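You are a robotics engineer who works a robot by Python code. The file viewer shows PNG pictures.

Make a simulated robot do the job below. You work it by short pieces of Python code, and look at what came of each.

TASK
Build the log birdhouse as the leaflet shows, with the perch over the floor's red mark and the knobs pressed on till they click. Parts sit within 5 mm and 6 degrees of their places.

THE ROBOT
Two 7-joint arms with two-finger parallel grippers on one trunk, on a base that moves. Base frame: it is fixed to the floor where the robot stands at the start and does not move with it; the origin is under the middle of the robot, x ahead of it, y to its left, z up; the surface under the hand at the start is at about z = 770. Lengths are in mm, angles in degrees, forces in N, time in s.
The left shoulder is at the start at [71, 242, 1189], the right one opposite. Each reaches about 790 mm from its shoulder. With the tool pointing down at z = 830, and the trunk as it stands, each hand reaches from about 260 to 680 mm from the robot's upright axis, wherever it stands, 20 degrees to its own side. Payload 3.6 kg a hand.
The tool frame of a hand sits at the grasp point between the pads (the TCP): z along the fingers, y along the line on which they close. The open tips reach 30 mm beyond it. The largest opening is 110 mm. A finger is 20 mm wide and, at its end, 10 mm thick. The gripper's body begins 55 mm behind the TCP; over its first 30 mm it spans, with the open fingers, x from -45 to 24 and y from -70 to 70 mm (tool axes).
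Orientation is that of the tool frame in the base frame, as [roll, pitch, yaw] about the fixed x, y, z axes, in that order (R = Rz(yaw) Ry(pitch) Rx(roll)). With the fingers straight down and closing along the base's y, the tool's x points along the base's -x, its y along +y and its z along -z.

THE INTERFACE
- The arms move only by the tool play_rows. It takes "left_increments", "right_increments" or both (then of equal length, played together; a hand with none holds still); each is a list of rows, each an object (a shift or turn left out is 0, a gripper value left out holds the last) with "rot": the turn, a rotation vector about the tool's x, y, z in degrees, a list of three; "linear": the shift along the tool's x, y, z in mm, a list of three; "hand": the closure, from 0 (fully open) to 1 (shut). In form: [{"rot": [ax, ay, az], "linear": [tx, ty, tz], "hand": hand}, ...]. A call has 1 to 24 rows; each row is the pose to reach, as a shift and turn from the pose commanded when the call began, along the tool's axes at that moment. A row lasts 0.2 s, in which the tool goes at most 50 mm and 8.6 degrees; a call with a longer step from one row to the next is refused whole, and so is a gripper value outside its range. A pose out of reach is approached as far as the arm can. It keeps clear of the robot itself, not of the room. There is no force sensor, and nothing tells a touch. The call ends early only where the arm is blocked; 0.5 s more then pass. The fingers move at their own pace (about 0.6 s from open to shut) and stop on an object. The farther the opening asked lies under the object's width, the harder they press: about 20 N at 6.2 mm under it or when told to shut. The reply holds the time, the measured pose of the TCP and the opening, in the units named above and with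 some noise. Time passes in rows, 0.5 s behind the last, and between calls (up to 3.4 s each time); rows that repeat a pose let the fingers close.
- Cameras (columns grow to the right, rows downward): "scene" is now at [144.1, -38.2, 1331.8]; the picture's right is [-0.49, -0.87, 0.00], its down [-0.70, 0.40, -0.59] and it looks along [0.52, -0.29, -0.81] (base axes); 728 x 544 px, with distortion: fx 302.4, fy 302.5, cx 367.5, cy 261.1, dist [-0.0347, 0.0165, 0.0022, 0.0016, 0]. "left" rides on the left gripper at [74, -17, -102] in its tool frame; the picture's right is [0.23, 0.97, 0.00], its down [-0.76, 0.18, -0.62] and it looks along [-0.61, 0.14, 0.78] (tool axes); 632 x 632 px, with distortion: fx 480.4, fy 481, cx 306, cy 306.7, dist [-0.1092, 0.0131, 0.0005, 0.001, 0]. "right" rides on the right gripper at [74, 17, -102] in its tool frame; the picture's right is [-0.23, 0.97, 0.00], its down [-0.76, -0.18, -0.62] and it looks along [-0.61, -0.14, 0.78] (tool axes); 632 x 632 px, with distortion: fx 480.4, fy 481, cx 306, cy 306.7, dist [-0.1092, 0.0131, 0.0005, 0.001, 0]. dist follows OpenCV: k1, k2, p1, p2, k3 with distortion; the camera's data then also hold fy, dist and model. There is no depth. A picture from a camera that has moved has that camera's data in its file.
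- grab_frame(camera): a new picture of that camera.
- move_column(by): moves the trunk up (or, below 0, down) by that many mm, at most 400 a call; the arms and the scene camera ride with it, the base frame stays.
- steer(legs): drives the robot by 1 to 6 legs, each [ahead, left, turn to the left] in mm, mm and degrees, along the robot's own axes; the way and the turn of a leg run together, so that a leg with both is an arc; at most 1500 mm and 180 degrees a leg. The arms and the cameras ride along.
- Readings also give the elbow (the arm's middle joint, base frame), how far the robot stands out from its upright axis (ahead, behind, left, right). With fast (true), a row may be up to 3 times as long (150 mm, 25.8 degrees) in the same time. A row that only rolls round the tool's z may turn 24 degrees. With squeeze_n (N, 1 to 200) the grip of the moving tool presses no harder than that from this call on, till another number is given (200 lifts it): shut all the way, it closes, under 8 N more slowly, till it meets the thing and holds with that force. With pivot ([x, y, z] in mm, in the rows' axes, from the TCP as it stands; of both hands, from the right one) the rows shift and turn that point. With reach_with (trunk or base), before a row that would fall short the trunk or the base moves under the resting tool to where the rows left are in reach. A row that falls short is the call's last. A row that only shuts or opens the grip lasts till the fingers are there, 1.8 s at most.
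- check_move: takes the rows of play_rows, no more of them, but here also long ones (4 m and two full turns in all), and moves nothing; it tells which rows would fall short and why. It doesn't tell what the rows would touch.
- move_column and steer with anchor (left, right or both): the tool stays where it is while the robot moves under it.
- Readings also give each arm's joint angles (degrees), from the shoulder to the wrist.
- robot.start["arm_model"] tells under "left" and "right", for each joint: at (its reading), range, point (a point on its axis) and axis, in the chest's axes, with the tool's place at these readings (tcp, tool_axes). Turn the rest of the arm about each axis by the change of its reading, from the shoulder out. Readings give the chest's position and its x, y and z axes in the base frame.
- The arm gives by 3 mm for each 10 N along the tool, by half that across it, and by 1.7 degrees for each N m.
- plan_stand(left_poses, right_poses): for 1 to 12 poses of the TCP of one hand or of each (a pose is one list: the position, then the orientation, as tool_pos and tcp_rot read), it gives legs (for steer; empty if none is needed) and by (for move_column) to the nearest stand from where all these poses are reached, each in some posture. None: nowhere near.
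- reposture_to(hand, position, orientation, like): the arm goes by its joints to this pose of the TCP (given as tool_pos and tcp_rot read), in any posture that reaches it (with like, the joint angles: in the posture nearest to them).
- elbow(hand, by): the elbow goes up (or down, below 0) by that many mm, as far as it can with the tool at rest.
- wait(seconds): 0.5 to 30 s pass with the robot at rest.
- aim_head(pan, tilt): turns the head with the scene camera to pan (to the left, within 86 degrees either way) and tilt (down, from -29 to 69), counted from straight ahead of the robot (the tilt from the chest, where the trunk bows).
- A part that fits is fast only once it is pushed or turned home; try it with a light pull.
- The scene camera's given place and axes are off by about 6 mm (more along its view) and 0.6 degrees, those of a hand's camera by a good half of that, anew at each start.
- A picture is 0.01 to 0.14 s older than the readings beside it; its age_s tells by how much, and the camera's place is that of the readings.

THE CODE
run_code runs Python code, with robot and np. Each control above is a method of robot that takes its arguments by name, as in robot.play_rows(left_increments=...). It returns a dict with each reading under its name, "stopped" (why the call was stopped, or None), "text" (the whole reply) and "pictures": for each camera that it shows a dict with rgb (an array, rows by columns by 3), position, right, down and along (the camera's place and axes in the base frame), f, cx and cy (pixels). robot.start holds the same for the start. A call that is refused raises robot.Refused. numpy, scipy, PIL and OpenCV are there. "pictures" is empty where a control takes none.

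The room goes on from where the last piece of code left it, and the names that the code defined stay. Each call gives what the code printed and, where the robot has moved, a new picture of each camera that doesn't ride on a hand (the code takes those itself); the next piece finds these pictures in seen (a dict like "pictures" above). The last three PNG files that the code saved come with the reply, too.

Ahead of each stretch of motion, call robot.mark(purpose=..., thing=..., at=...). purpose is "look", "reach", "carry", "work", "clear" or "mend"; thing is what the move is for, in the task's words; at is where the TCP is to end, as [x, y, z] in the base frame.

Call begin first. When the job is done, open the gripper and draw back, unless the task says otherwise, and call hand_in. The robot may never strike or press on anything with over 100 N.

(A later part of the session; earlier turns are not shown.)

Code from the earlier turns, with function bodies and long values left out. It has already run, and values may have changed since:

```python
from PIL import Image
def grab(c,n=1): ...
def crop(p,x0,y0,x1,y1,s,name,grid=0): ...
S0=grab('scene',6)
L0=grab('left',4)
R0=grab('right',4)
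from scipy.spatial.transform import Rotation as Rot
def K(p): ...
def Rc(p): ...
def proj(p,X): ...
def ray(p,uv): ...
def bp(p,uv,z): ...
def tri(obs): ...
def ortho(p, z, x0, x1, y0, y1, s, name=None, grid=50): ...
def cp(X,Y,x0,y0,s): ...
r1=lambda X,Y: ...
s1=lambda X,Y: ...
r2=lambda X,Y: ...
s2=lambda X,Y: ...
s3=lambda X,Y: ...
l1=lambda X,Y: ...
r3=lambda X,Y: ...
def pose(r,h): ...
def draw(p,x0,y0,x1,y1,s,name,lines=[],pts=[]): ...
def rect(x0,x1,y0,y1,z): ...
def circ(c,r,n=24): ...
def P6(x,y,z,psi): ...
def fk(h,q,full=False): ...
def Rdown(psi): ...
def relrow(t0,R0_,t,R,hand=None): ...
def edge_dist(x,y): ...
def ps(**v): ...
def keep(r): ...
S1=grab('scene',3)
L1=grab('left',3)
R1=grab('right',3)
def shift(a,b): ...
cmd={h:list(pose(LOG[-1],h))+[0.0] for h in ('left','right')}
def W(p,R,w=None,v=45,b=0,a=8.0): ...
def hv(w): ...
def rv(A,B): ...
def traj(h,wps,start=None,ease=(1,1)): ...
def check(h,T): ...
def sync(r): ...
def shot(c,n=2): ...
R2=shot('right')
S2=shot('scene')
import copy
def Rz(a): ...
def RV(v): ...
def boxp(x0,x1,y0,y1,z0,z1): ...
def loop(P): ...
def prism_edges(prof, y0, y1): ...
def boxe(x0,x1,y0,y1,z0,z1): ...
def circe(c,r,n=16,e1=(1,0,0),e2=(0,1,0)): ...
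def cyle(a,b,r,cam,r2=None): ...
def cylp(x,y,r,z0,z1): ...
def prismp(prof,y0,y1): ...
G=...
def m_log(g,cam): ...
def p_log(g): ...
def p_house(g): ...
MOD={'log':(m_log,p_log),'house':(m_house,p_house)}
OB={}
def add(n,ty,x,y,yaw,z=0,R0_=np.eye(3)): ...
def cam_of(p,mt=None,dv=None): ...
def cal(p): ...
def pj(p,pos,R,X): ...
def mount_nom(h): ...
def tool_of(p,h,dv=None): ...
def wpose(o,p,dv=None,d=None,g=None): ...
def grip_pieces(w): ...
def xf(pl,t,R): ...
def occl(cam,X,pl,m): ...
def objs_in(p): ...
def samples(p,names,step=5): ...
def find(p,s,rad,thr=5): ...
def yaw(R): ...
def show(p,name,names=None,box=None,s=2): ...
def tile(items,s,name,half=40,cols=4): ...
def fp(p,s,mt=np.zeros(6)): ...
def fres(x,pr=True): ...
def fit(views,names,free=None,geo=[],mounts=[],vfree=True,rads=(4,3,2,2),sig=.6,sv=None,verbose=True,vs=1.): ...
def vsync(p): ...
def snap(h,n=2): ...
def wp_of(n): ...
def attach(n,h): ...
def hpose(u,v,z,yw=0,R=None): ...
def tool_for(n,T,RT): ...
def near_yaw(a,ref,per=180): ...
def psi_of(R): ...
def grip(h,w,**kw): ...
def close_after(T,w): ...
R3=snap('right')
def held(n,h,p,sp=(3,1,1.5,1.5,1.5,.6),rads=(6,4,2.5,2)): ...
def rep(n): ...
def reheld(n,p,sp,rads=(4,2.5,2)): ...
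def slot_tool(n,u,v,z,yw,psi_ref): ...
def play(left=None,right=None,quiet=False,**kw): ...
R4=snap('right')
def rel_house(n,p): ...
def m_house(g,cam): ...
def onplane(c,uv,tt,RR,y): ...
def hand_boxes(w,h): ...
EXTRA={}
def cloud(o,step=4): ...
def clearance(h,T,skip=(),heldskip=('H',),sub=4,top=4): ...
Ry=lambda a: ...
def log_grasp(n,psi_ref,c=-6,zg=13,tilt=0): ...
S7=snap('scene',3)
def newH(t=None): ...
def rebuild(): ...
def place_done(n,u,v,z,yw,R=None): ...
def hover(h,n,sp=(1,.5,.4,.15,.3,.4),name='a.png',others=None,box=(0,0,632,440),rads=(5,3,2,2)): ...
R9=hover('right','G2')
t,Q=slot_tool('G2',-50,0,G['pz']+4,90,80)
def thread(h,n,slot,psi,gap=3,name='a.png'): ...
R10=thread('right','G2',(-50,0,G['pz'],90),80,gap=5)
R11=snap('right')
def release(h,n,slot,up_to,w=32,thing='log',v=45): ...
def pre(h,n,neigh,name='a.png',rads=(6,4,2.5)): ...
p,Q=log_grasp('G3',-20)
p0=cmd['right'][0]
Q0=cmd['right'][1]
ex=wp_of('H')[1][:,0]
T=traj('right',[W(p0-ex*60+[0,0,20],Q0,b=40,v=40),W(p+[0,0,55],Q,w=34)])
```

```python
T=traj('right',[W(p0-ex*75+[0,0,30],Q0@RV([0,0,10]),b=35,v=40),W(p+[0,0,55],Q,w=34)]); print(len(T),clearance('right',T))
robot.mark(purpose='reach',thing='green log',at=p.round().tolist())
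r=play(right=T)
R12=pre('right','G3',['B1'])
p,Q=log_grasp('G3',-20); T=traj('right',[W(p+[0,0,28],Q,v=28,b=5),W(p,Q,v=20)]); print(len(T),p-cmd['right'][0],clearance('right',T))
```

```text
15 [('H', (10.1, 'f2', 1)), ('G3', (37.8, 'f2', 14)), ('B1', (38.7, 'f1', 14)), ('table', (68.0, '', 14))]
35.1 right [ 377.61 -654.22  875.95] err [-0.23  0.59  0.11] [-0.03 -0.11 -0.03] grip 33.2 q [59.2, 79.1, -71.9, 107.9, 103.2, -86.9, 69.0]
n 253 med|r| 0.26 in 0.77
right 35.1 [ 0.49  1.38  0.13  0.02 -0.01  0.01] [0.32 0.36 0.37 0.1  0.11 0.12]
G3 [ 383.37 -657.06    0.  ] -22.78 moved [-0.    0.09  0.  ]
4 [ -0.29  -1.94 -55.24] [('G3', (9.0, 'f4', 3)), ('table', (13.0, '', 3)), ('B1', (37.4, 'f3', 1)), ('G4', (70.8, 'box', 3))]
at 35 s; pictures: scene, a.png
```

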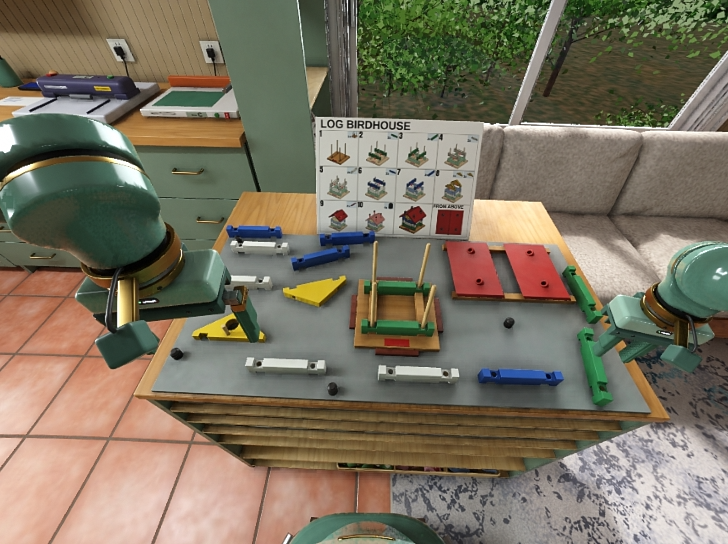

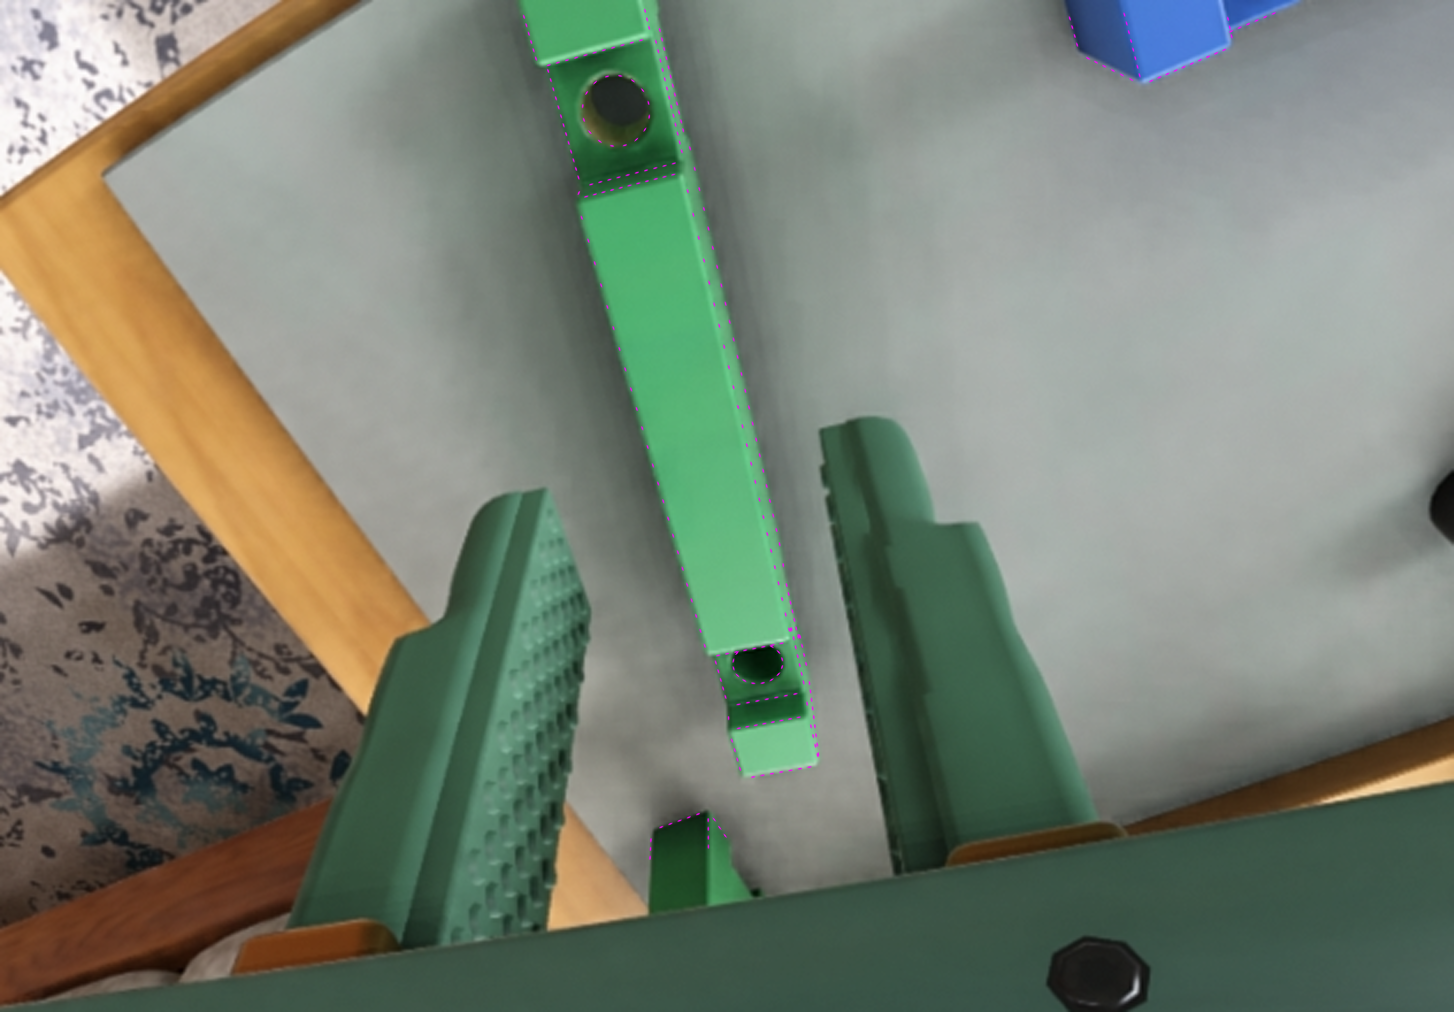

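```python
def held(n,h,sp=(2,.7,.6,.15,.15,.4),rads=(6,4,2.5,2),name=None):
    o=attach(n,h); p=snap(h); o['t0']=o['t'].copy(); o['R0']=o['R'].copy(); o['sp']=list(sp)
    fit([p],[n],vfree=False,rads=rads); rep(n)
    if name: show(p,name,box=(0,0,632,440),s=2.3)
    return p
def carry_traj(h,n,slot,psi,lift=900,hov=14,back=70):
    u,v,z,yw=slot; t,Q=slot_tool(n,u,v,G['dz']+hov,yw,psi); p0=cmd[h][0]; d=t-p0; d[2]=0; L=np.linalg.norm(d); d/=L
    k=min(back+60,L*.6)
    return traj(h,[W([p0[0],p0[1],lift],cmd[h][1],v=40,b=50),W(t-d*k+[0,0,16],cmd[h][1]@Rot.from_rotvec(rv(cmd[h][1],Q)*.85).as_matrix(),b=50),W(t,Q,v=40)])
def go_carry(h,n,slot,psi,thing,minc=8,**kw):
    T=carry_traj(h,n,slot,psi,**kw); c=clearance(h,T[1:],heldskip=()) if False else clearance(h,T,heldskip=()); ck=check(h,T); print(len(T),ck,c)
    if 'every row' not in ck or any(x[1][0]<minc and x[1][2]>0 for x in c): raise RuntimeError('path')
    robot.mark(purpose='carry',thing=thing,at=slot_tool(n,slot[0],slot[1],slot[2]+3,slot[3],psi)[0].round().tolist())
    play(**{h:T})
r=play(right=close_after(T,6))
R13=held('G3','right')
sl=(0,50,G['pz']+15,0)
go_carry('right','G3',sl,-10,'green log')
R14=hover('right','G3')
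```

```text
36.8 right [ 377.74 -655.39  820.7 ] err [-0.1  -0.65 -0.13] [-0.09  0.25  0.45] grip 15.1 q [53.9, 74.9, -73.8, 102.0, 96.4, -78.9, 64.8]
n 163 med|r| 0.3 in 0.77
G3 in hand [-6.01  0.32 42.94] [-179.94   -0.02 -179.98] sd [0.12 0.09 0.29 0.13 0.14 0.08]
14 every row is in reach [('H', (14.0, '*G30', 13)), ('table', (17.7, '', 0)), ('G4', (34.8, '*G31', 2)), ('B1', (45.5, 'f3', 1))]
40.1 right [ 560.51 -262.17 1000.53] err [ 2.9  -3.24 -0.05] [0.09 0.04 0.03] grip 15.1 q [89.8, 10.9, -78.9, 79.5, 121.9, -119.9, 109.8]
n 481 med|r| 0.28 in 0.86
right 40.1 [-1.18  0.96  0.55  0.05  0.03  0.05] [0.39 0.41 0.3  0.05 0.05 0.06]
n 167 med|r| 0.23 in 0.83
G3 in hand [-5.9   0.32 42.8 ] [-179.85   -0.1   179.92] sd [0.16 0.09 0.24 0.12 0.22 0.09]
rel [  1.69  48.03 180.38] [0.22 0.18 0.58]
H [ 554.46 -308.59    0.  ] -10.82
at 40 s; pictures: scene, a.png
```

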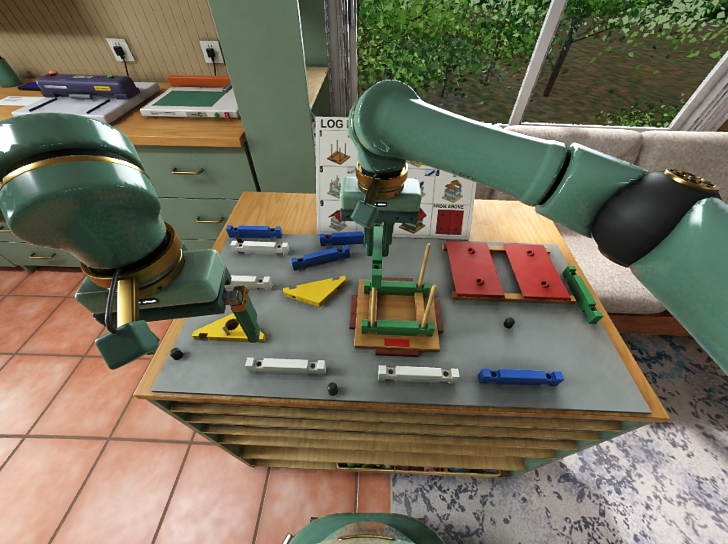

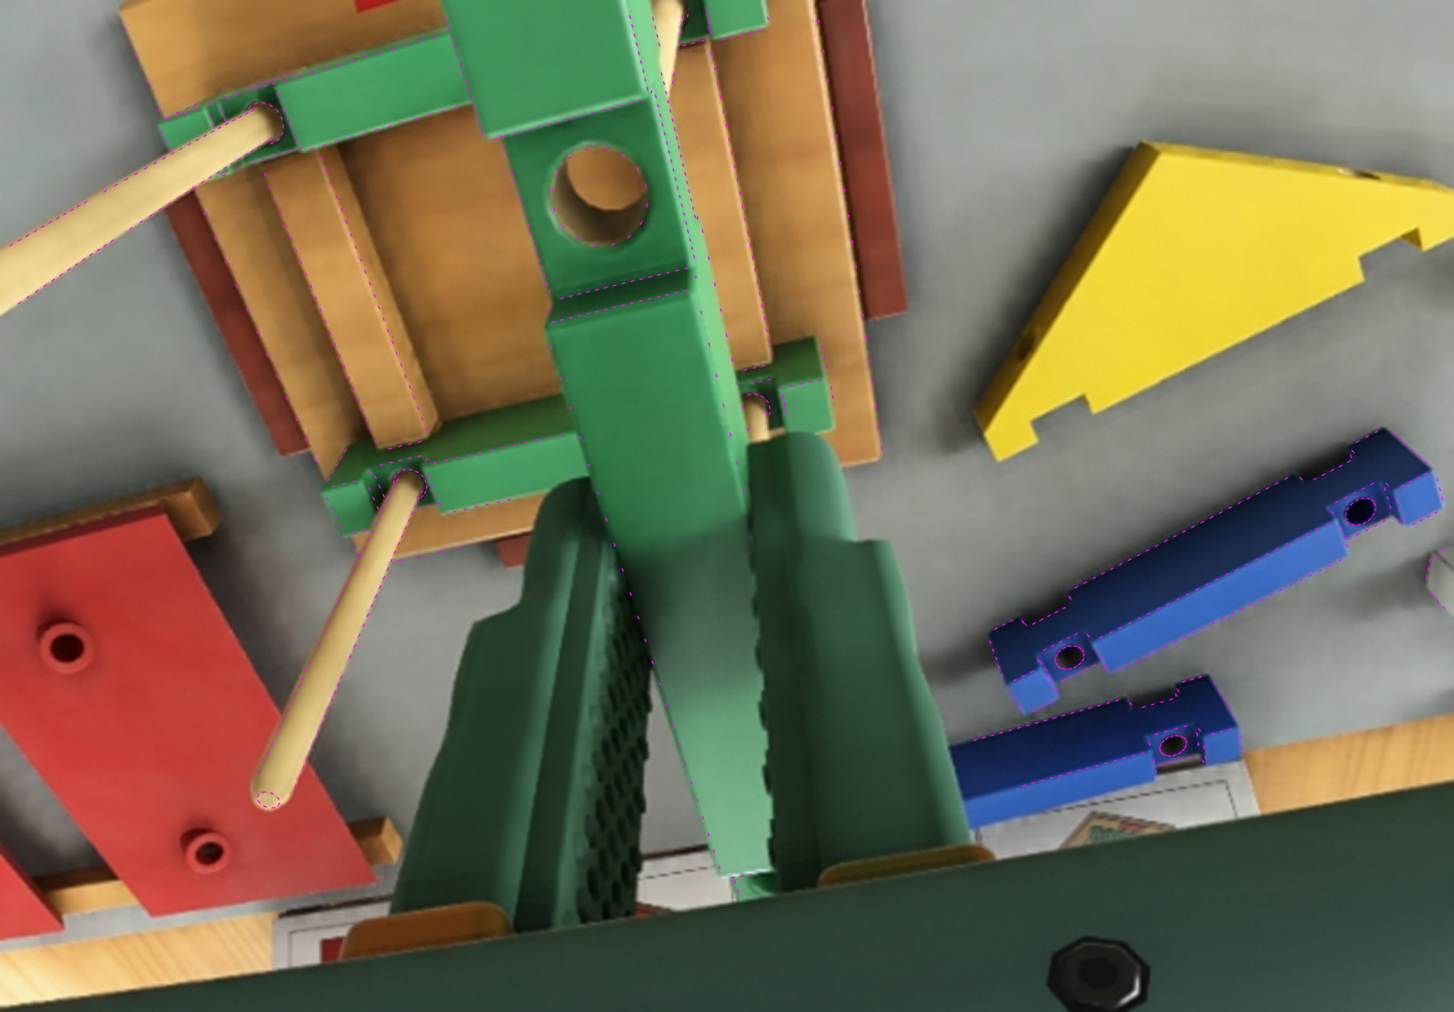

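```python
R15=thread('right','G3',sl,-10,gap=2.5)
```

```text
41.5 right [ 557.49 -257.99  959.17] err [-0.45  0.57 -1.26] [0.12 0.12 0.15] grip 15.1 q [84.1, 10.3, -78.6, 79.2, 114.9, -117.1, 108.3]
n 402 med|r| 0.36 in 0.81
right 41.5 [-0.48  0.08 -0.05  0.01 -0.02 -0.03] [0.4  0.37 0.27 0.05 0.05 0.06]
n 160 med|r| 0.19 in 0.82
G3 in hand [-5.84  0.35 42.8 ] [-179.71   -0.18  179.95] sd [0.22 0.1  0.3  0.17 0.31 0.1 ]
rel [ -0.95  50.7  138.5 ] [0.25 0.2  0.05]
H [ 554.25 -308.69    0.  ] -10.79
moved in hand 0.07 0.17 offset [-0.89  0.68 -1.3 ]
[('G1', (1.1, '*G33', 4)), ('G2', (1.1, '*G33', 4))]
43.1 right [ 556.58 -258.89  850.03] err [-1.12 -0.24  0.7 ] [ 0.01 -0.05  0.1 ] grip 15.1 q [72.6, 8.0, -80.4, 71.4, 98.2, -104.8, 97.1]
at 43 s; pictures: scene, a.png
```

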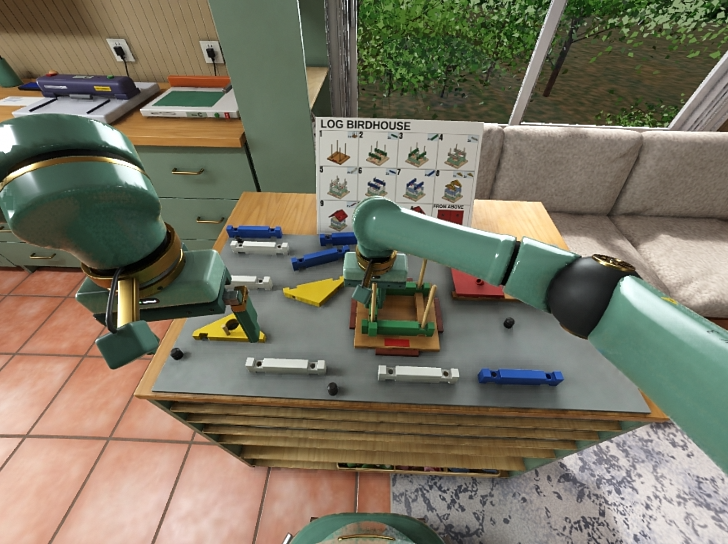

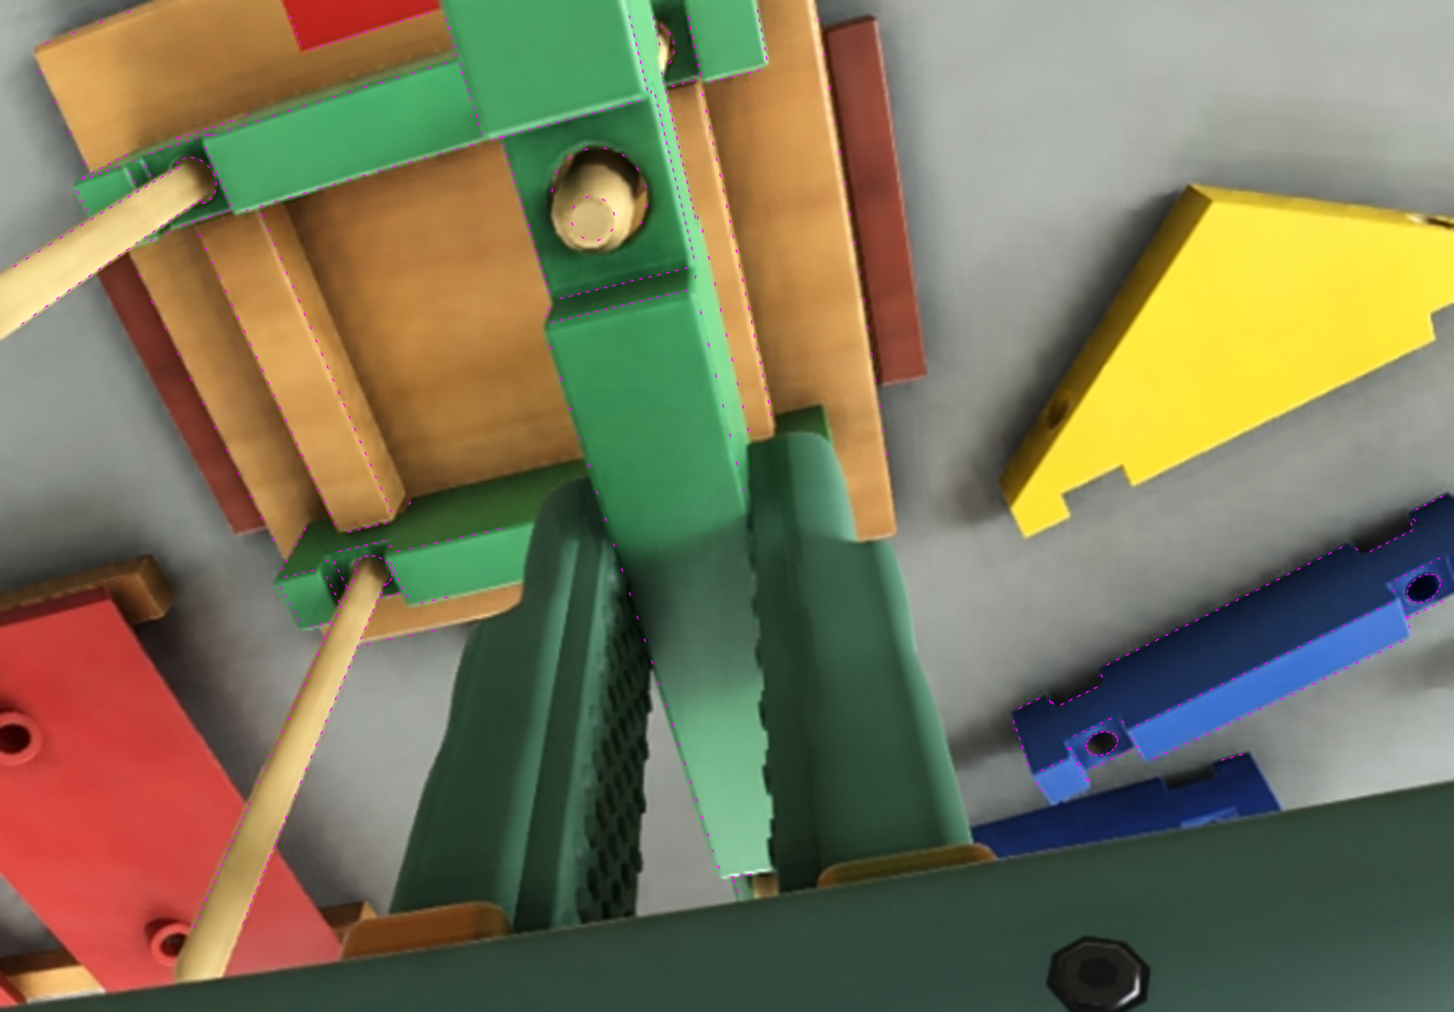

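```python
G.update(rl=84.,r0=-45.,r1=61.,rt=7.,al=33.,rz=15.,cr=8.,ch=7.,cq=5.,bl=140.,bw=8.)
def roof_prof(g):
    s=g['rt']*np.tan(np.radians(g['al'])); return [(g['r0'],0),(g['r1'],0),(g['r1']-s,-g['rt']),(g['r0']-s,-g['rt'])]
def m_roof(g,cam):   # origin on the top face, on the line of the two holes; ridge at +x
    a=np.radians(g['al']); ax=np.array([np.sin(a),0,np.cos(a)]); e1=np.array([np.cos(a),0,-np.sin(a)]); E=[prism_edges(roof_prof(g),-g['rl'],g['rl'])]
    for s in(1,-1):
        c=np.array([0,s*g['hs'],0])+ax*g['ch']; E+=[circe(c,g['cr'],16,e1,(0,1,0)),circe(c,g['cq'],12,e1,(0,1,0)),cyle(c-ax*12,c,g['cr'],cam)]
    return np.concatenate(E)
def p_roof(g):
    a=np.radians(g['al']); Rr=RV([0,g['al'],0])
    return [prismp(roof_prof(g),-g['rl'],g['rl'])]+[xf(cylp(0,0,g['cr'],-6,g['ch']),np.array([0,s*50.,0]),Rr) for s in(1,-1)]
def m_roofT(g,cam): return m_roof(g,cam-[0,0,g['rz']+g['rt']])+[0,0,g['rz']+g['rt']]
def p_roofT(g): return [xf(p,np.array([0,0,g['rz']+g['rt']]),np.eye(3)) for p in p_roof(g)]
def m_bat(g,cam): return boxe(-g['bl'],g['bl'],-g['bw'],g['bw'],0,g['rz'])
def p_bat(g): return [boxp(-g['bl'],g['bl'],-g['bw'],g['bw'],0,g['rz'])]
G.update(gL=72.,gw=8.,ge=10.,gh=59.,gz=30.,gr=12.5,py=11.,pl=30.,pr=3.5,kr=9.,kh=24.,kc=5.,kt=5.)
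def gab_prof(g):
    L,hs,nw,nd=g['gL'],g['hs'],g['nw'],g['nd']
    return [(-L,0),(-hs-nw,0),(-hs-nw,nd),(-hs+nw,nd),(-hs+nw,0),(hs-nw,0),(hs-nw,nd),(hs+nw,nd),(hs+nw,0),(L,0),(L,g['ge']),(0,g['gh']),(-L,g['ge'])]
def m_gab(g,cam): return prism_edges(gab_prof(g),-g['gw'],g['gw'])
def m_gabP(g,cam):   # perch on the -y face
    y=-g['gw']; return np.concatenate([m_gab(g,cam),circe([0,y,g['gz']],g['gr'],24,(1,0,0),(0,0,1)),cyle([0,y,g['py']],[0,y-g['pl'],g['py']],g['pr'],cam),circe([0,y-g['pl'],g['py']],g['pr'],8,(1,0,0),(0,0,1))])
def p_gab(g):
    L,hs,nw,nd,w=g['gL'],g['hs'],g['nw'],g['nd'],g['gw']
    return [prismp([(-L,nd),(L,nd),(L,g['ge']),(0,g['gh']),(-L,g['ge'])],-w,w),boxp(-L,-hs-nw,-w,w,0,nd+1),boxp(hs+nw,L,-w,w,0,nd+1),boxp(-hs+nw,hs-nw,-w,w,0,nd+1)]
def p_gabP(g): return p_gab(g)+[boxp(-3,3,-g['gw']-g['pl'],-g['gw'],g['py']-3,g['py']+3)]
def m_knob(g,cam): return np.concatenate([cyle([0,0,1],[0,0,g['kh']-g['kc']],g['kr'],cam),circe([0,0,0],g['kr'],20),circe([0,0,g['kh']-g['kc']],g['kr'],20),circe([0,0,g['kh']],g['kt'],12)])
def p_knob(g):
    a=np.arange(16)*np.pi/8; r=g['kr']; sl=np.array([g['kc'],r-g['kt']]); sl/=np.linalg.norm(sl)
    return [np.r_[np.c_[np.cos(a),np.sin(a),0*a,.98*r+0*a],np.c_[sl[0]*np.cos(a),sl[0]*np.sin(a),sl[1]+0*a,.98*sl[0]*r+sl[1]*(g['kh']-g['kc'])+0*a],[[0,0,-1,0],[0,0,1,g['kh']]]]]
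MOD.update(roof=(m_roof,p_roof),roofT=(m_roofT,p_roofT),bat=(m_bat,p_bat),gab=(m_gab,p_gab),gabP=(m_gabP,p_gabP),knob=(m_knob,p_knob))
c0=cal(R0); zt=G['zt']
print('collars',[tri([(c0,a),(cal(S0),b)])[0] for a,b in [(r3(968,276),s2(347,338)),(r3(989,609),s2(265,228)),(r3(291,302),s2(591,280)),(r3(381,629),s2(497,179))]])
print('corner',tri([(c0,r3(1227,116)),(cal(R14),cp(163,513,0,0,2.3))]),tri([(c0,r3(1216,686)),(cal(R14),cp(376,880,0,0,2.3))]))
print('RA',bp(c0,[r3(723,138),r3(1227,116),r3(1216,686),r3(800,699)],zt+22))
print('bat',bp(c0,[r3(1246,82),r3(1246,147),r3(158,650),r3(165,688)],zt+15),bp(cal(S0),[s2(722,316),s2(250,411)],zt+15))
print('YF',bp(cal(L0),[l1(651,645),l1(1129,823),l1(815,898)],zt+16),'YB',bp(cal(R14),[cp(1000,460,0,0,2.3),cp(1160,155,0,0,2.3),cp(1423,250,0,0,2.3)],zt+16))
print('knobs',bp(cal(R2),[cp(103,623,150,0,3)],zt+24),bp(cal(R9),[cp(1179,655,0,0,2.3)],zt+24),bp(cal(L0),[l1(1260,752)],zt+24),bp(cal(S1),[cp(325,540,130,60,3)],zt+22))
```

```text
collars [array([ 597.54, -511.06,  805.6 ]), array([ 695.6 , -528.89,  805.54]), array([ 570.76, -657.59,  805.68]), array([ 669.62, -676.66,  804.27])]
corner (array([ 574.85, -449.66,  799.13]), [array([ 0.1, -0.2]), array([-0. ,  0.4])]) (array([ 740.3 , -480.17,  799.68]), [array([ 0. , -0.4]), array([0. , 0.5])])
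RA [[ 555.83 -553.94  799.84]
 [ 574.68 -449.75  799.84]
 [ 740.79 -480.27  799.84]
 [ 721.23 -583.94  799.84]]
bat [[ 571.74 -444.6   792.84]
 [ 587.77 -447.23  792.84]
 [ 674.29 -742.91  792.84]
 [ 687.51 -747.23  792.84]] [[ 522.8  -714.41  792.84]
 [ 586.12 -443.42  792.84]]
YF [[523.8  -33.39 793.84]
 [548.11 108.45 793.84]
 [594.83  27.72 793.84]] YB [[ 664.16 -208.33  793.84]
 [ 595.01 -146.46  793.84]
 [ 646.44  -79.99  793.84]]
knobs [[ 493.54 -543.48  801.84]] [[ 410.59 -165.44  801.84]] [[513.02 131.32 801.84]] [[815.94  54.04 799.84]]
at 43 s; pictures: none, as the robot has not moved
```

```python
G.update(r0=-46.,r1=60.,rt=6.,rz=15.5,bl=140.,bw=7.5)
add('RA','roofT',645.9,-523.7,79.5); add('RB','roofT',619.5,-670.8,79.3)
add('T1','bat',554.5,-583.5,79.5); add('T2','bat',705.5,-608,79.5)
add('YF','gabP',536,37.5,-99.7,8,RV([-90,0,0])); add('YB','gab',654.3,-137,97.9,8,RV([-90,0,0]))
add('K1','knob',493.5,-543.5,0); add('K2','knob',410.6,-165.4,0); add('K3','knob',513,131.3,0); add('K4','knob',815.9,54,0)
new=['RA','RB','T1','T2','YF','YB','K1','K2','K3','K4']
for k in('K1','K2','K3','K4'): OB[k]['sp']=[5,5,1e-4]
VW=[S0,S1,S2,S7,L0,L1,R0,R1,R2,R3,R4,R9,R10,R12,R14,R15]
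for p in VW:
    for k in new: p['objs'][k]=OB[k]
for p in VW:
    if 'dv' not in p: p['dv']=np.zeros(6)
fit(VW,['RA','RB'],geo=['rl','r0','r1','rt','al','rz','cr','ch','cq'],vfree=False,rads=(3,2.5,2,1.6))
fit(VW,['T1','T2'],geo=['bl','bw'],vfree=False,rads=(5,3,2))
fit(VW,['YF','YB'],geo=['gL','ge','gh','gz','gr','py','pl','pr'],vfree=False,rads=(4,3,2,1.6))
fit(VW,['K1','K2','K3'],geo=['kr','kh','kc','kt'],vfree=False,rads=(5,3,2,1.6))
for k in new: print(k,OB[k]['t'],round(yaw(OB[k]['R']),2),OB[k].get('sd'))
show(R0,'a.png',box=(40,170,400,400),s=4); show(R14,'b.png',box=(0,0,632,440),s=2.3); show(L0,'c.png',box=(50,170,500,380),s=3.3)
```

```text
n 1264 med|r| 0.18 in 0.84
{'rl': (84.67, 0.14), 'r0': (-45.84, 0.3), 'r1': (60.54, 0.28), 'rt': (9.13, 0.45), 'al': (36.99, 0.9), 'rz': (11.63, 0.43), 'cr': (8.78, 0.13), 'ch': (7.4, 0.3), 'cq': (4.93, 0.13)}
n 368 med|r| 0.24 in 0.82
{'bl': (139.06, 0.59), 'bw': (7.77, 0.15)}
n 980 med|r| 0.14 in 0.97
{'gL': (71.87, 0.19), 'ge': (10.75, 0.22), 'gh': (60.97, 0.16), 'gz': (29.52, 0.33), 'gr': (13.55, 0.22), 'py': (8.11, 0.79), 'pl': (31.01, 1.18), 'pr': (3.61, 0.3)}
n 802 med|r| 0.21 in 0.82
{'kr': (8.76, 0.06), 'kh': (21.49, 0.23), 'kc': (4.78, 0.29), 'kt': (4.84, 0.11)}
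RA [ 647.98 -524.29    0.  ] 79.58 [0.16 0.27 0.09]
RB [ 620.75 -671.9     0.  ] 79.63 [0.22 0.3  0.16]
T1 [ 557.48 -582.17    0.  ] 79.63 [0.21 0.71 0.11]
T2 [ 709.89 -611.55    0.  ] 79.54 [0.34 0.6  0.36]
YF [535.26  38.54   8.  ] -100.2 [0.11 0.16 0.15]
YB [ 654.93 -138.05    8.  ] 97.77 [0.1  0.09 0.11]
K1 [ 495.17 -542.12    0.  ] 0.0 [0.12 0.11 0.  ]
K2 [ 409.79 -162.43    0.  ] 0.0 [0.1  0.12 0.  ]
K3 [516.41 133.77   0.  ] -0.0 [0.22 0.22 0.  ]
K4 [815.9  54.    0. ] 0.0 None
at 43 s; pictures: a.png, b.png, c.png
```

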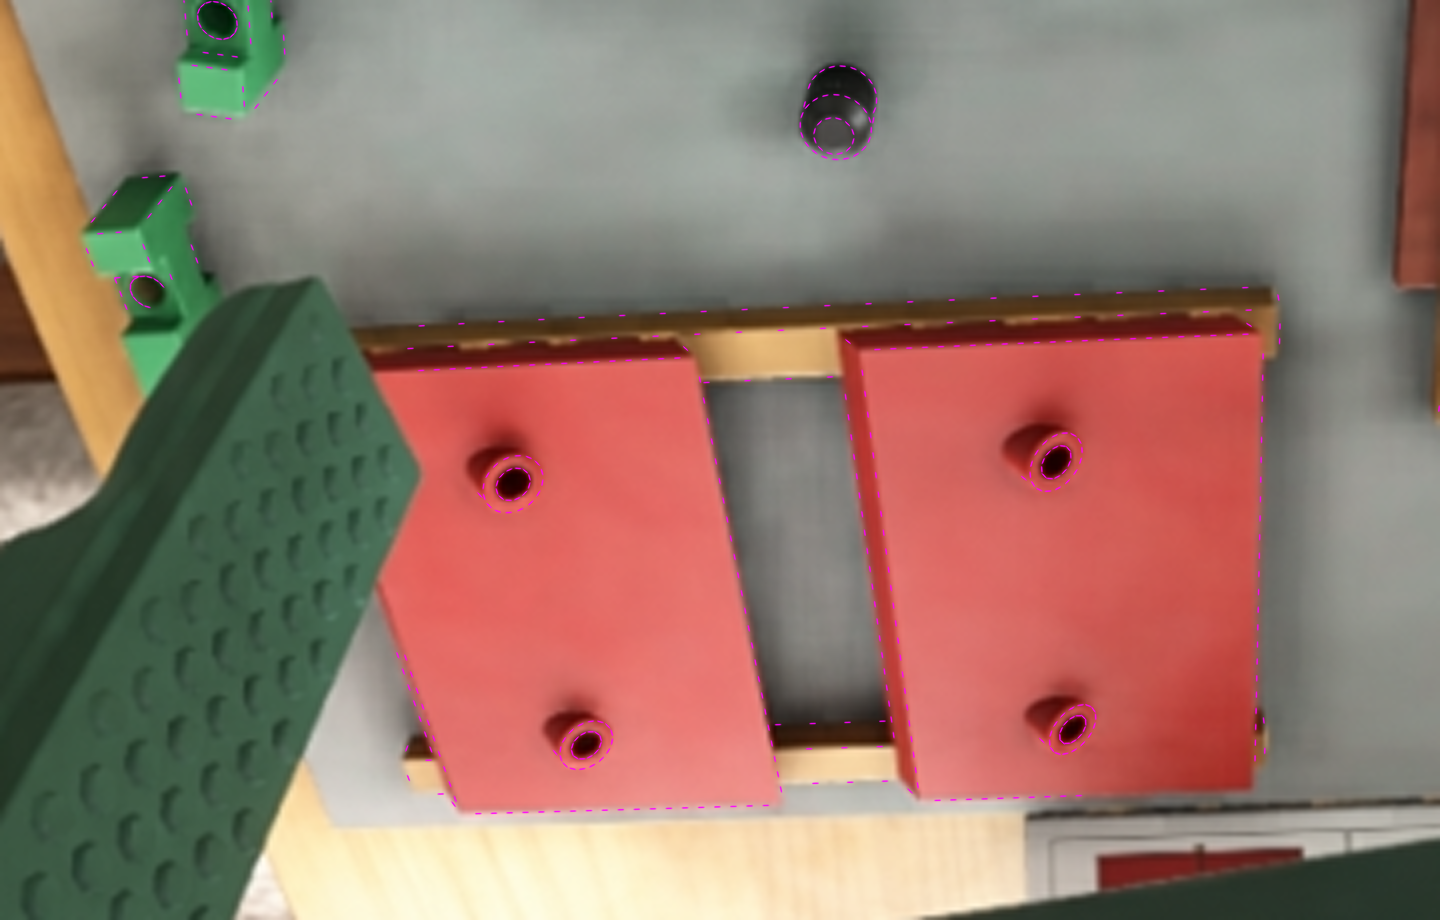

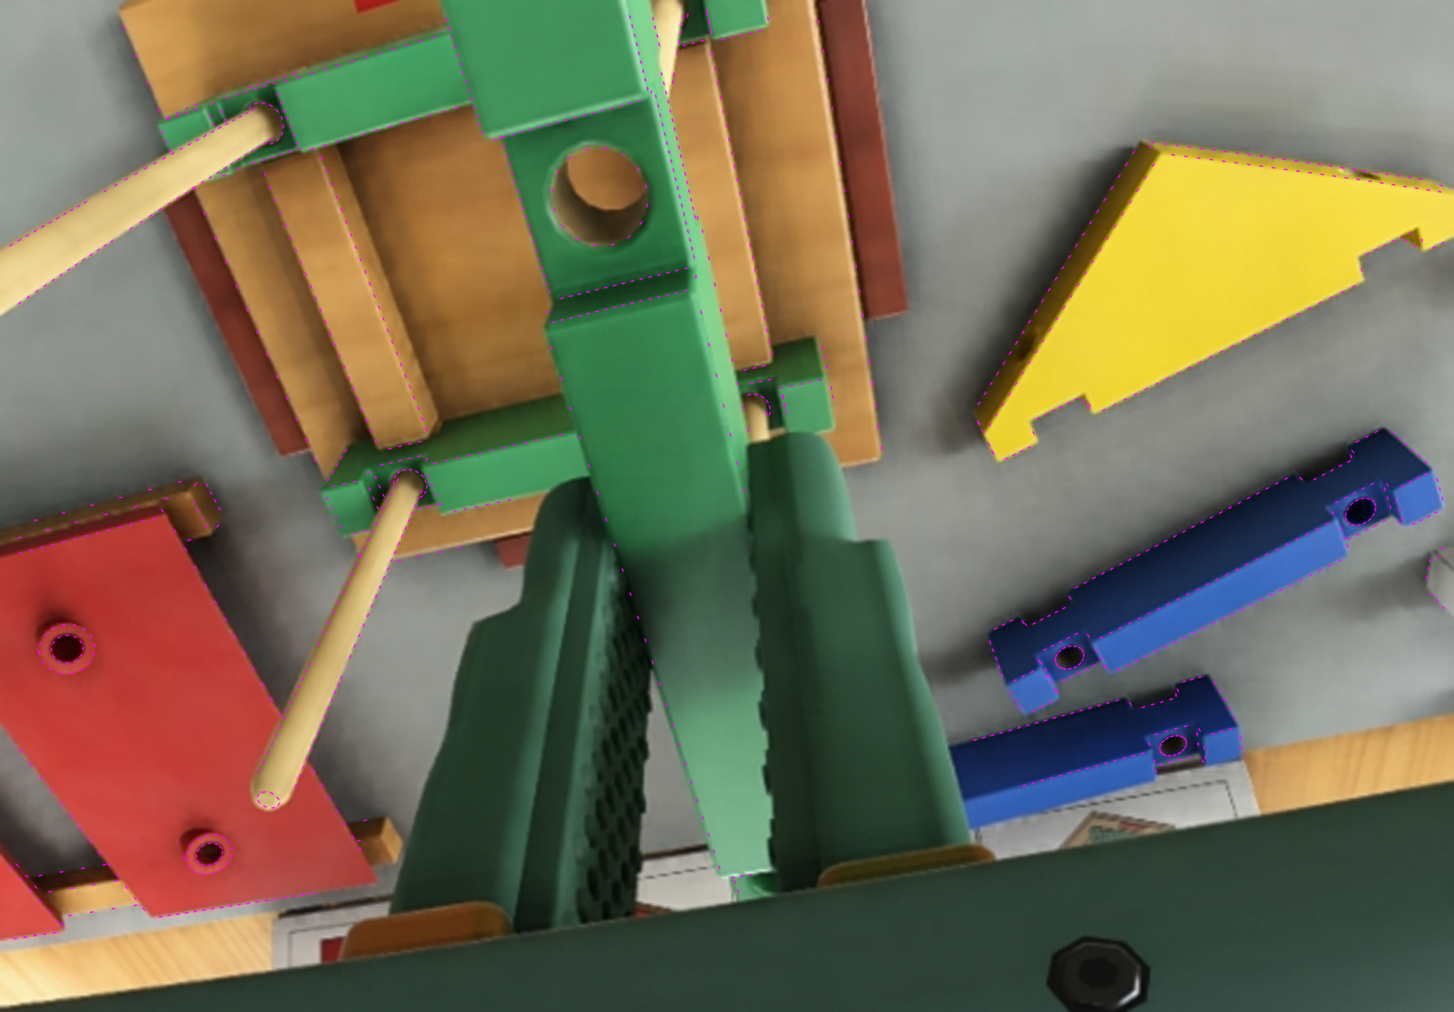

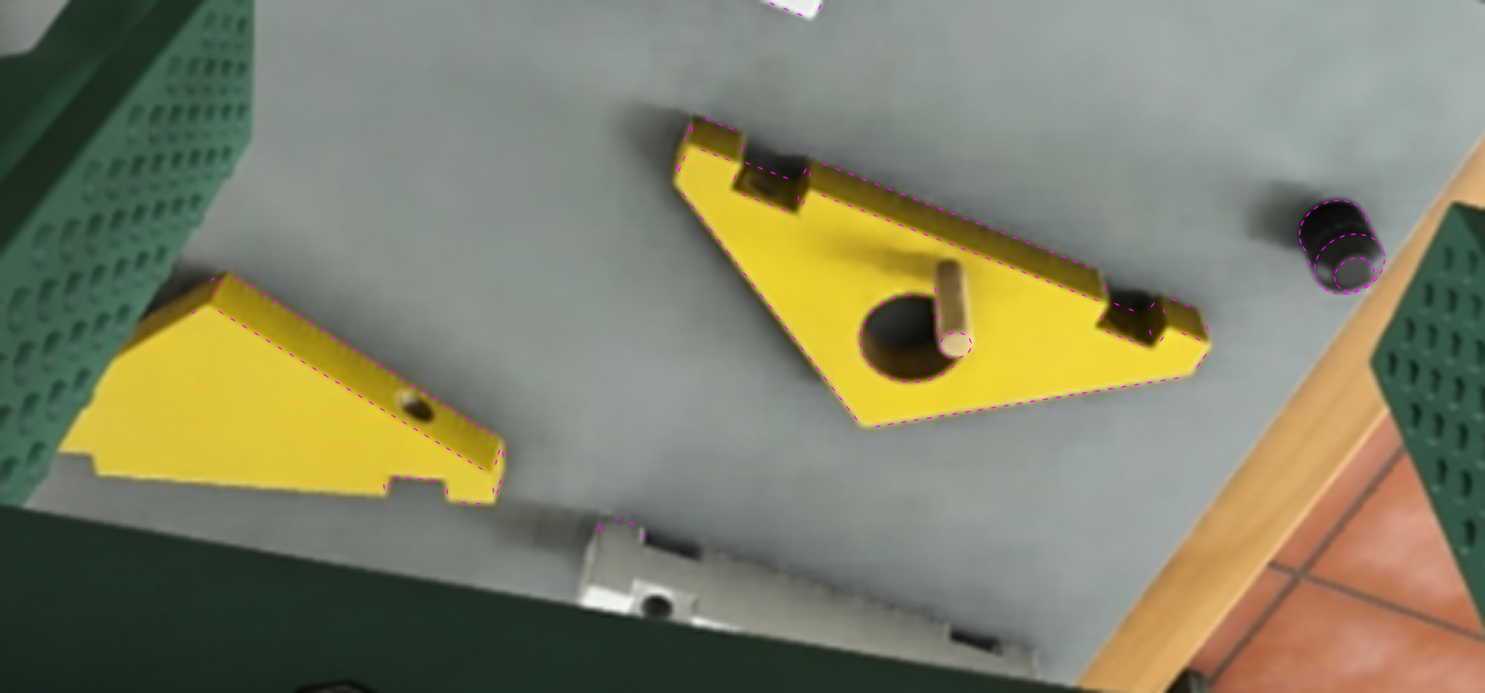

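```python
G.update(al=35.,rt=8.5,rz=12.)
cs0,cs1=cal(S0),cal(S1)
LF=[tri([(cs0,np.array(a)),(cs1,np.array(b))]) for a,b in [((244.5,65),(315,117)),((405,44),(483,121.5)),((415.5,160),(468,240)),((279,188),(317.5,235))]]
print(LF); LF=[x[0] for x in LF]
EXTRA['leaflet']=np.array([(1-a)*((1-b)*LF[0]+b*LF[1])+a*((1-b)*LF[3]+b*LF[2]) for a in np.linspace(0,1,40) for b in np.linspace(0,1,60)])
r=release('right','G3',sl,985,thing='green log')
p,Q=log_grasp('G4',-10,zg=16); p0=cmd['right'][0]; Q0=cmd['right'][1]; ey=wp_of('H')[1][:,1]
T=traj('right',[W(p0-ey*170+[0,0,20],Q0,b=80),W(p+[0,0,52],Q,w=27)]); print(len(T),p,check('right',T+[(p,Q,0)]),clearance('right',T)); print(clearance('right',T+[(p,Q,hv(27))]))
```

```text
[(array([ 977.02, -174.68, 1036.57]), [array([0.2, 0.4]), array([-0.1, -0.3])]), (array([ 904.16, -581.37, 1036.32]), [array([-0.1, -0.4]), array([0.1, 0.4])]), (array([ 772.6 , -565.03,  762.74]), [array([-0.1, -0.1]), array([0.1, 0.1])]), (array([ 833.47, -149.41,  777.28]), [array([0.5, 0.5]), array([-0.3, -0.6])])]
44.8 right [ 554.11 -260.44  986.23] err [-3.58 -1.79  1.23] [-0.13 -0.16  0.01] grip 32.2 q [87.1, 10.8, -78.2, 80.5, 119.1, -119.7, 110.8]
13 [ 536.68 -738.71  823.84] every row is in reach [('H', (29.9, 'f4', 0)), ('G4', (37.8, 'f2', 12)), ('RB', (42.4, 'f1', 12)), ('T1', (56.0, 'f2', 12))]
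[('T1', (4.0, 'f1', 13)), ('RB', (5.5, 'f1', 13)), ('G4', (5.5, 'f4', 13)), ('table', (16.0, '', 13))]
at 45 s; pictures: scene
```

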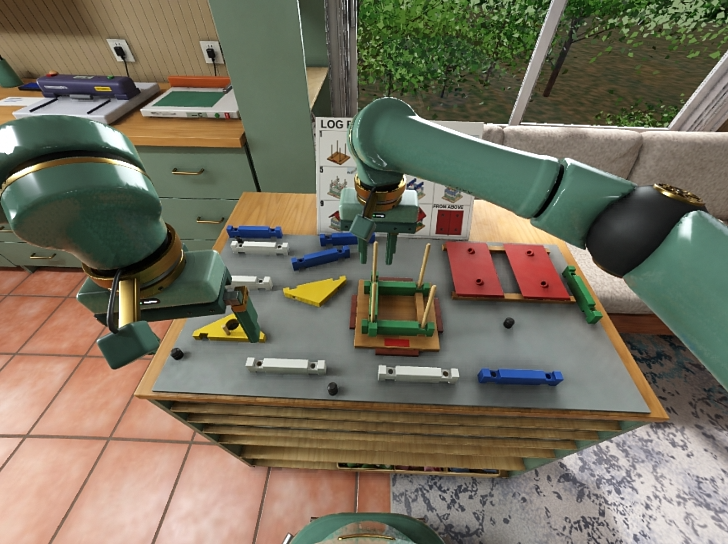

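```python
robot.mark(purpose='reach',thing='green log',at=p.round().tolist())
r=play(right=T)
R16=pre('right','G4',['G3x','RB','T1','RA'])
p,Q=log_grasp('G4',-10,zg=16); T=traj('right',[W(p+[0,0,28],Q,v=25,b=5),W(p,Q,v=15)]); print(len(T),p-cmd['right'][0],clearance('right',T))
```

```text
47.8 right [ 535.72 -738.09  878.01] err [-0.96  0.63  2.17] [-0.17  0.07 -0.29] grip 28.0 q [69.2, 47.0, -58.7, 48.9, 102.1, -102.4, 31.2]
n 294 med|r| 0.23 in 0.83
right 47.8 [-0.47  0.   -0.86 -0.03  0.02 -0.03] [0.32 0.37 0.34 0.1  0.11 0.1 ]
G4 [ 542.39 -741.      0.  ] -10.26 moved [-0.2  -1.25  0.  ]
4 [  1.28  -1.76 -53.3 ] [('T1', (4.0, 'f1', 3)), ('G4', (5.5, 'f4', 3)), ('RB', (6.8, 'f1', 3)), ('table', (16.0, '', 3))]
at 48 s; pictures: scene, a.png
```

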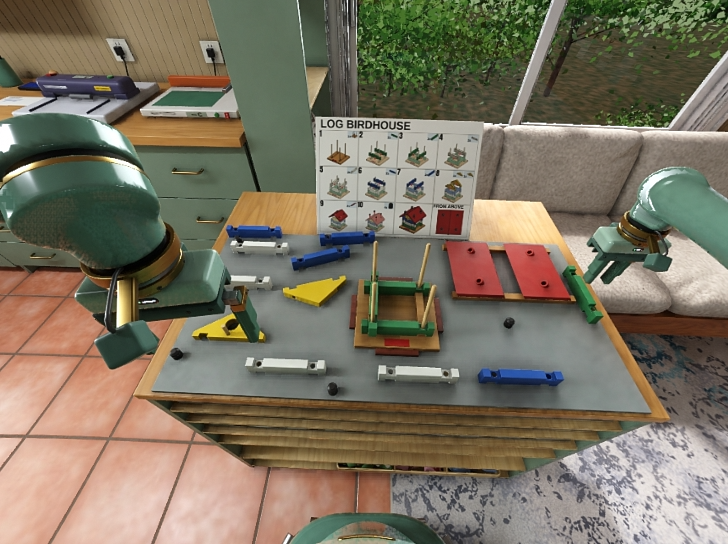

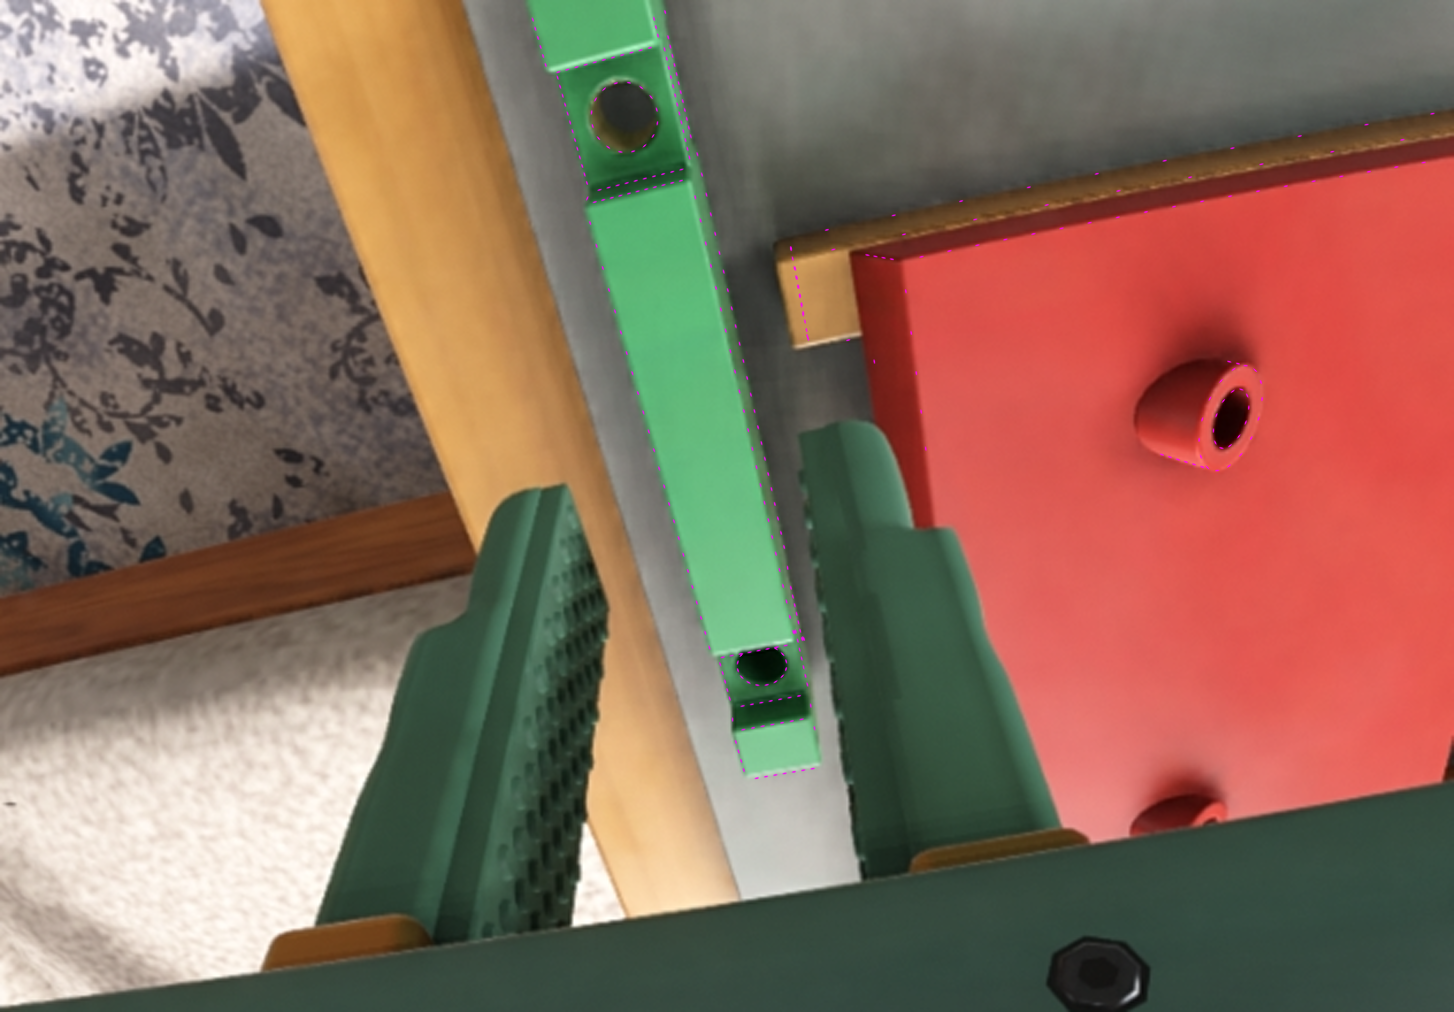

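```python
def vsync(p,g=1.):
    h=p['cam']; t,R=tool_of(p,h); cmd[h][0]=cmd[h][0]+g*(t-cmd[h][0]); cmd[h][1]=cmd[h][1]@Rot.from_rotvec(g*rv(cmd[h][1],R)).as_matrix()
def hover(h,n,sp=(1,.5,.4,.15,.3,.4),name='a.png',others=None,box=(0,0,632,440),rads=(5,3,2,2),g=.8):
    p=snap(h); 
    oth=[k for k,o in OB.items() if not o['frame'] and not o.get('built') and k!='H' and o['ty'] in('log','gab','gabP')] if others is None else others
    fit([p],['H']+oth,free=[],rads=rads[:2],verbose=0,vs=1.3)
    newH(); p['objs']=dict(OB); fit([p],['H']+oth,free=['H'],rads=rads[2:],verbose=2,vs=1.3); rebuild()
    if n:
        o=OB[n]; o['t0']=o['t'].copy(); o['R0']=o['R'].copy(); o['sp']=list(sp); p['objs']=dict(OB); fit([p],[n],vfree=False,rads=(3,2,2)); rep(n); print('rel',*rel_house(n,p))
    p['objs']=dict(OB); print('H',OB['H']['t'],round(yaw(OB['H']['R']),2)); vsync(p,g)
    if name: show(p,name,box=box,s=2.3)
    return p
r=play(right=close_after(T,6))
R17=held('G4','right')
sl=(0,-50,G['pz']+15,0)
go_carry('right','G4',sl,-10,'green log')
R18=hover('right','G4')
```

```text
49.4 right [ 537.49 -739.19  824.51] err [1.01 0.74 0.67] [-0.21 -0.33  0.15] grip 15.2 q [66.1, 41.8, -58.1, 38.9, 96.8, -93.0, 22.1]
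n 165 med|r| 0.25 in 0.82
G4 in hand [-5.69  0.32 45.87] [-179.94   -0.07  179.78] sd [0.12 0.1  0.33 0.13 0.14 0.08]
13 every row is in reach [('T1', (8.6, 'f1', 0)), ('RB', (12.7, 'f1', 0)), ('H', (14.0, '*G42', 12)), ('table', (20.6, '', 0))]
52.6 right [ 538.7  -357.71 1004.76] err [-0.5  -0.74  1.26] [ 0.   -0.13  0.43] grip 15.2 q [87.5, 27.4, -76.3, 92.7, 123.9, -122.0, 107.7]
n 313 med|r| 0.2 in 0.87
right 52.6 [-0.85  0.55 -0.54  0.07  0.12  0.02] [0.5  0.49 0.51 0.07 0.07 0.07]
n 165 med|r| 0.27 in 0.79
G4 in hand [-5.62  0.27 45.76] [-179.82   -0.24  179.85] sd [0.17 0.1  0.27 0.12 0.24 0.1 ]
rel [ -1.47 -50.36 180.45] [0.19 0.17 0.27]
H [ 554.04 -308.57    0.  ] -10.67
at 53 s; pictures: scene, a.png
```

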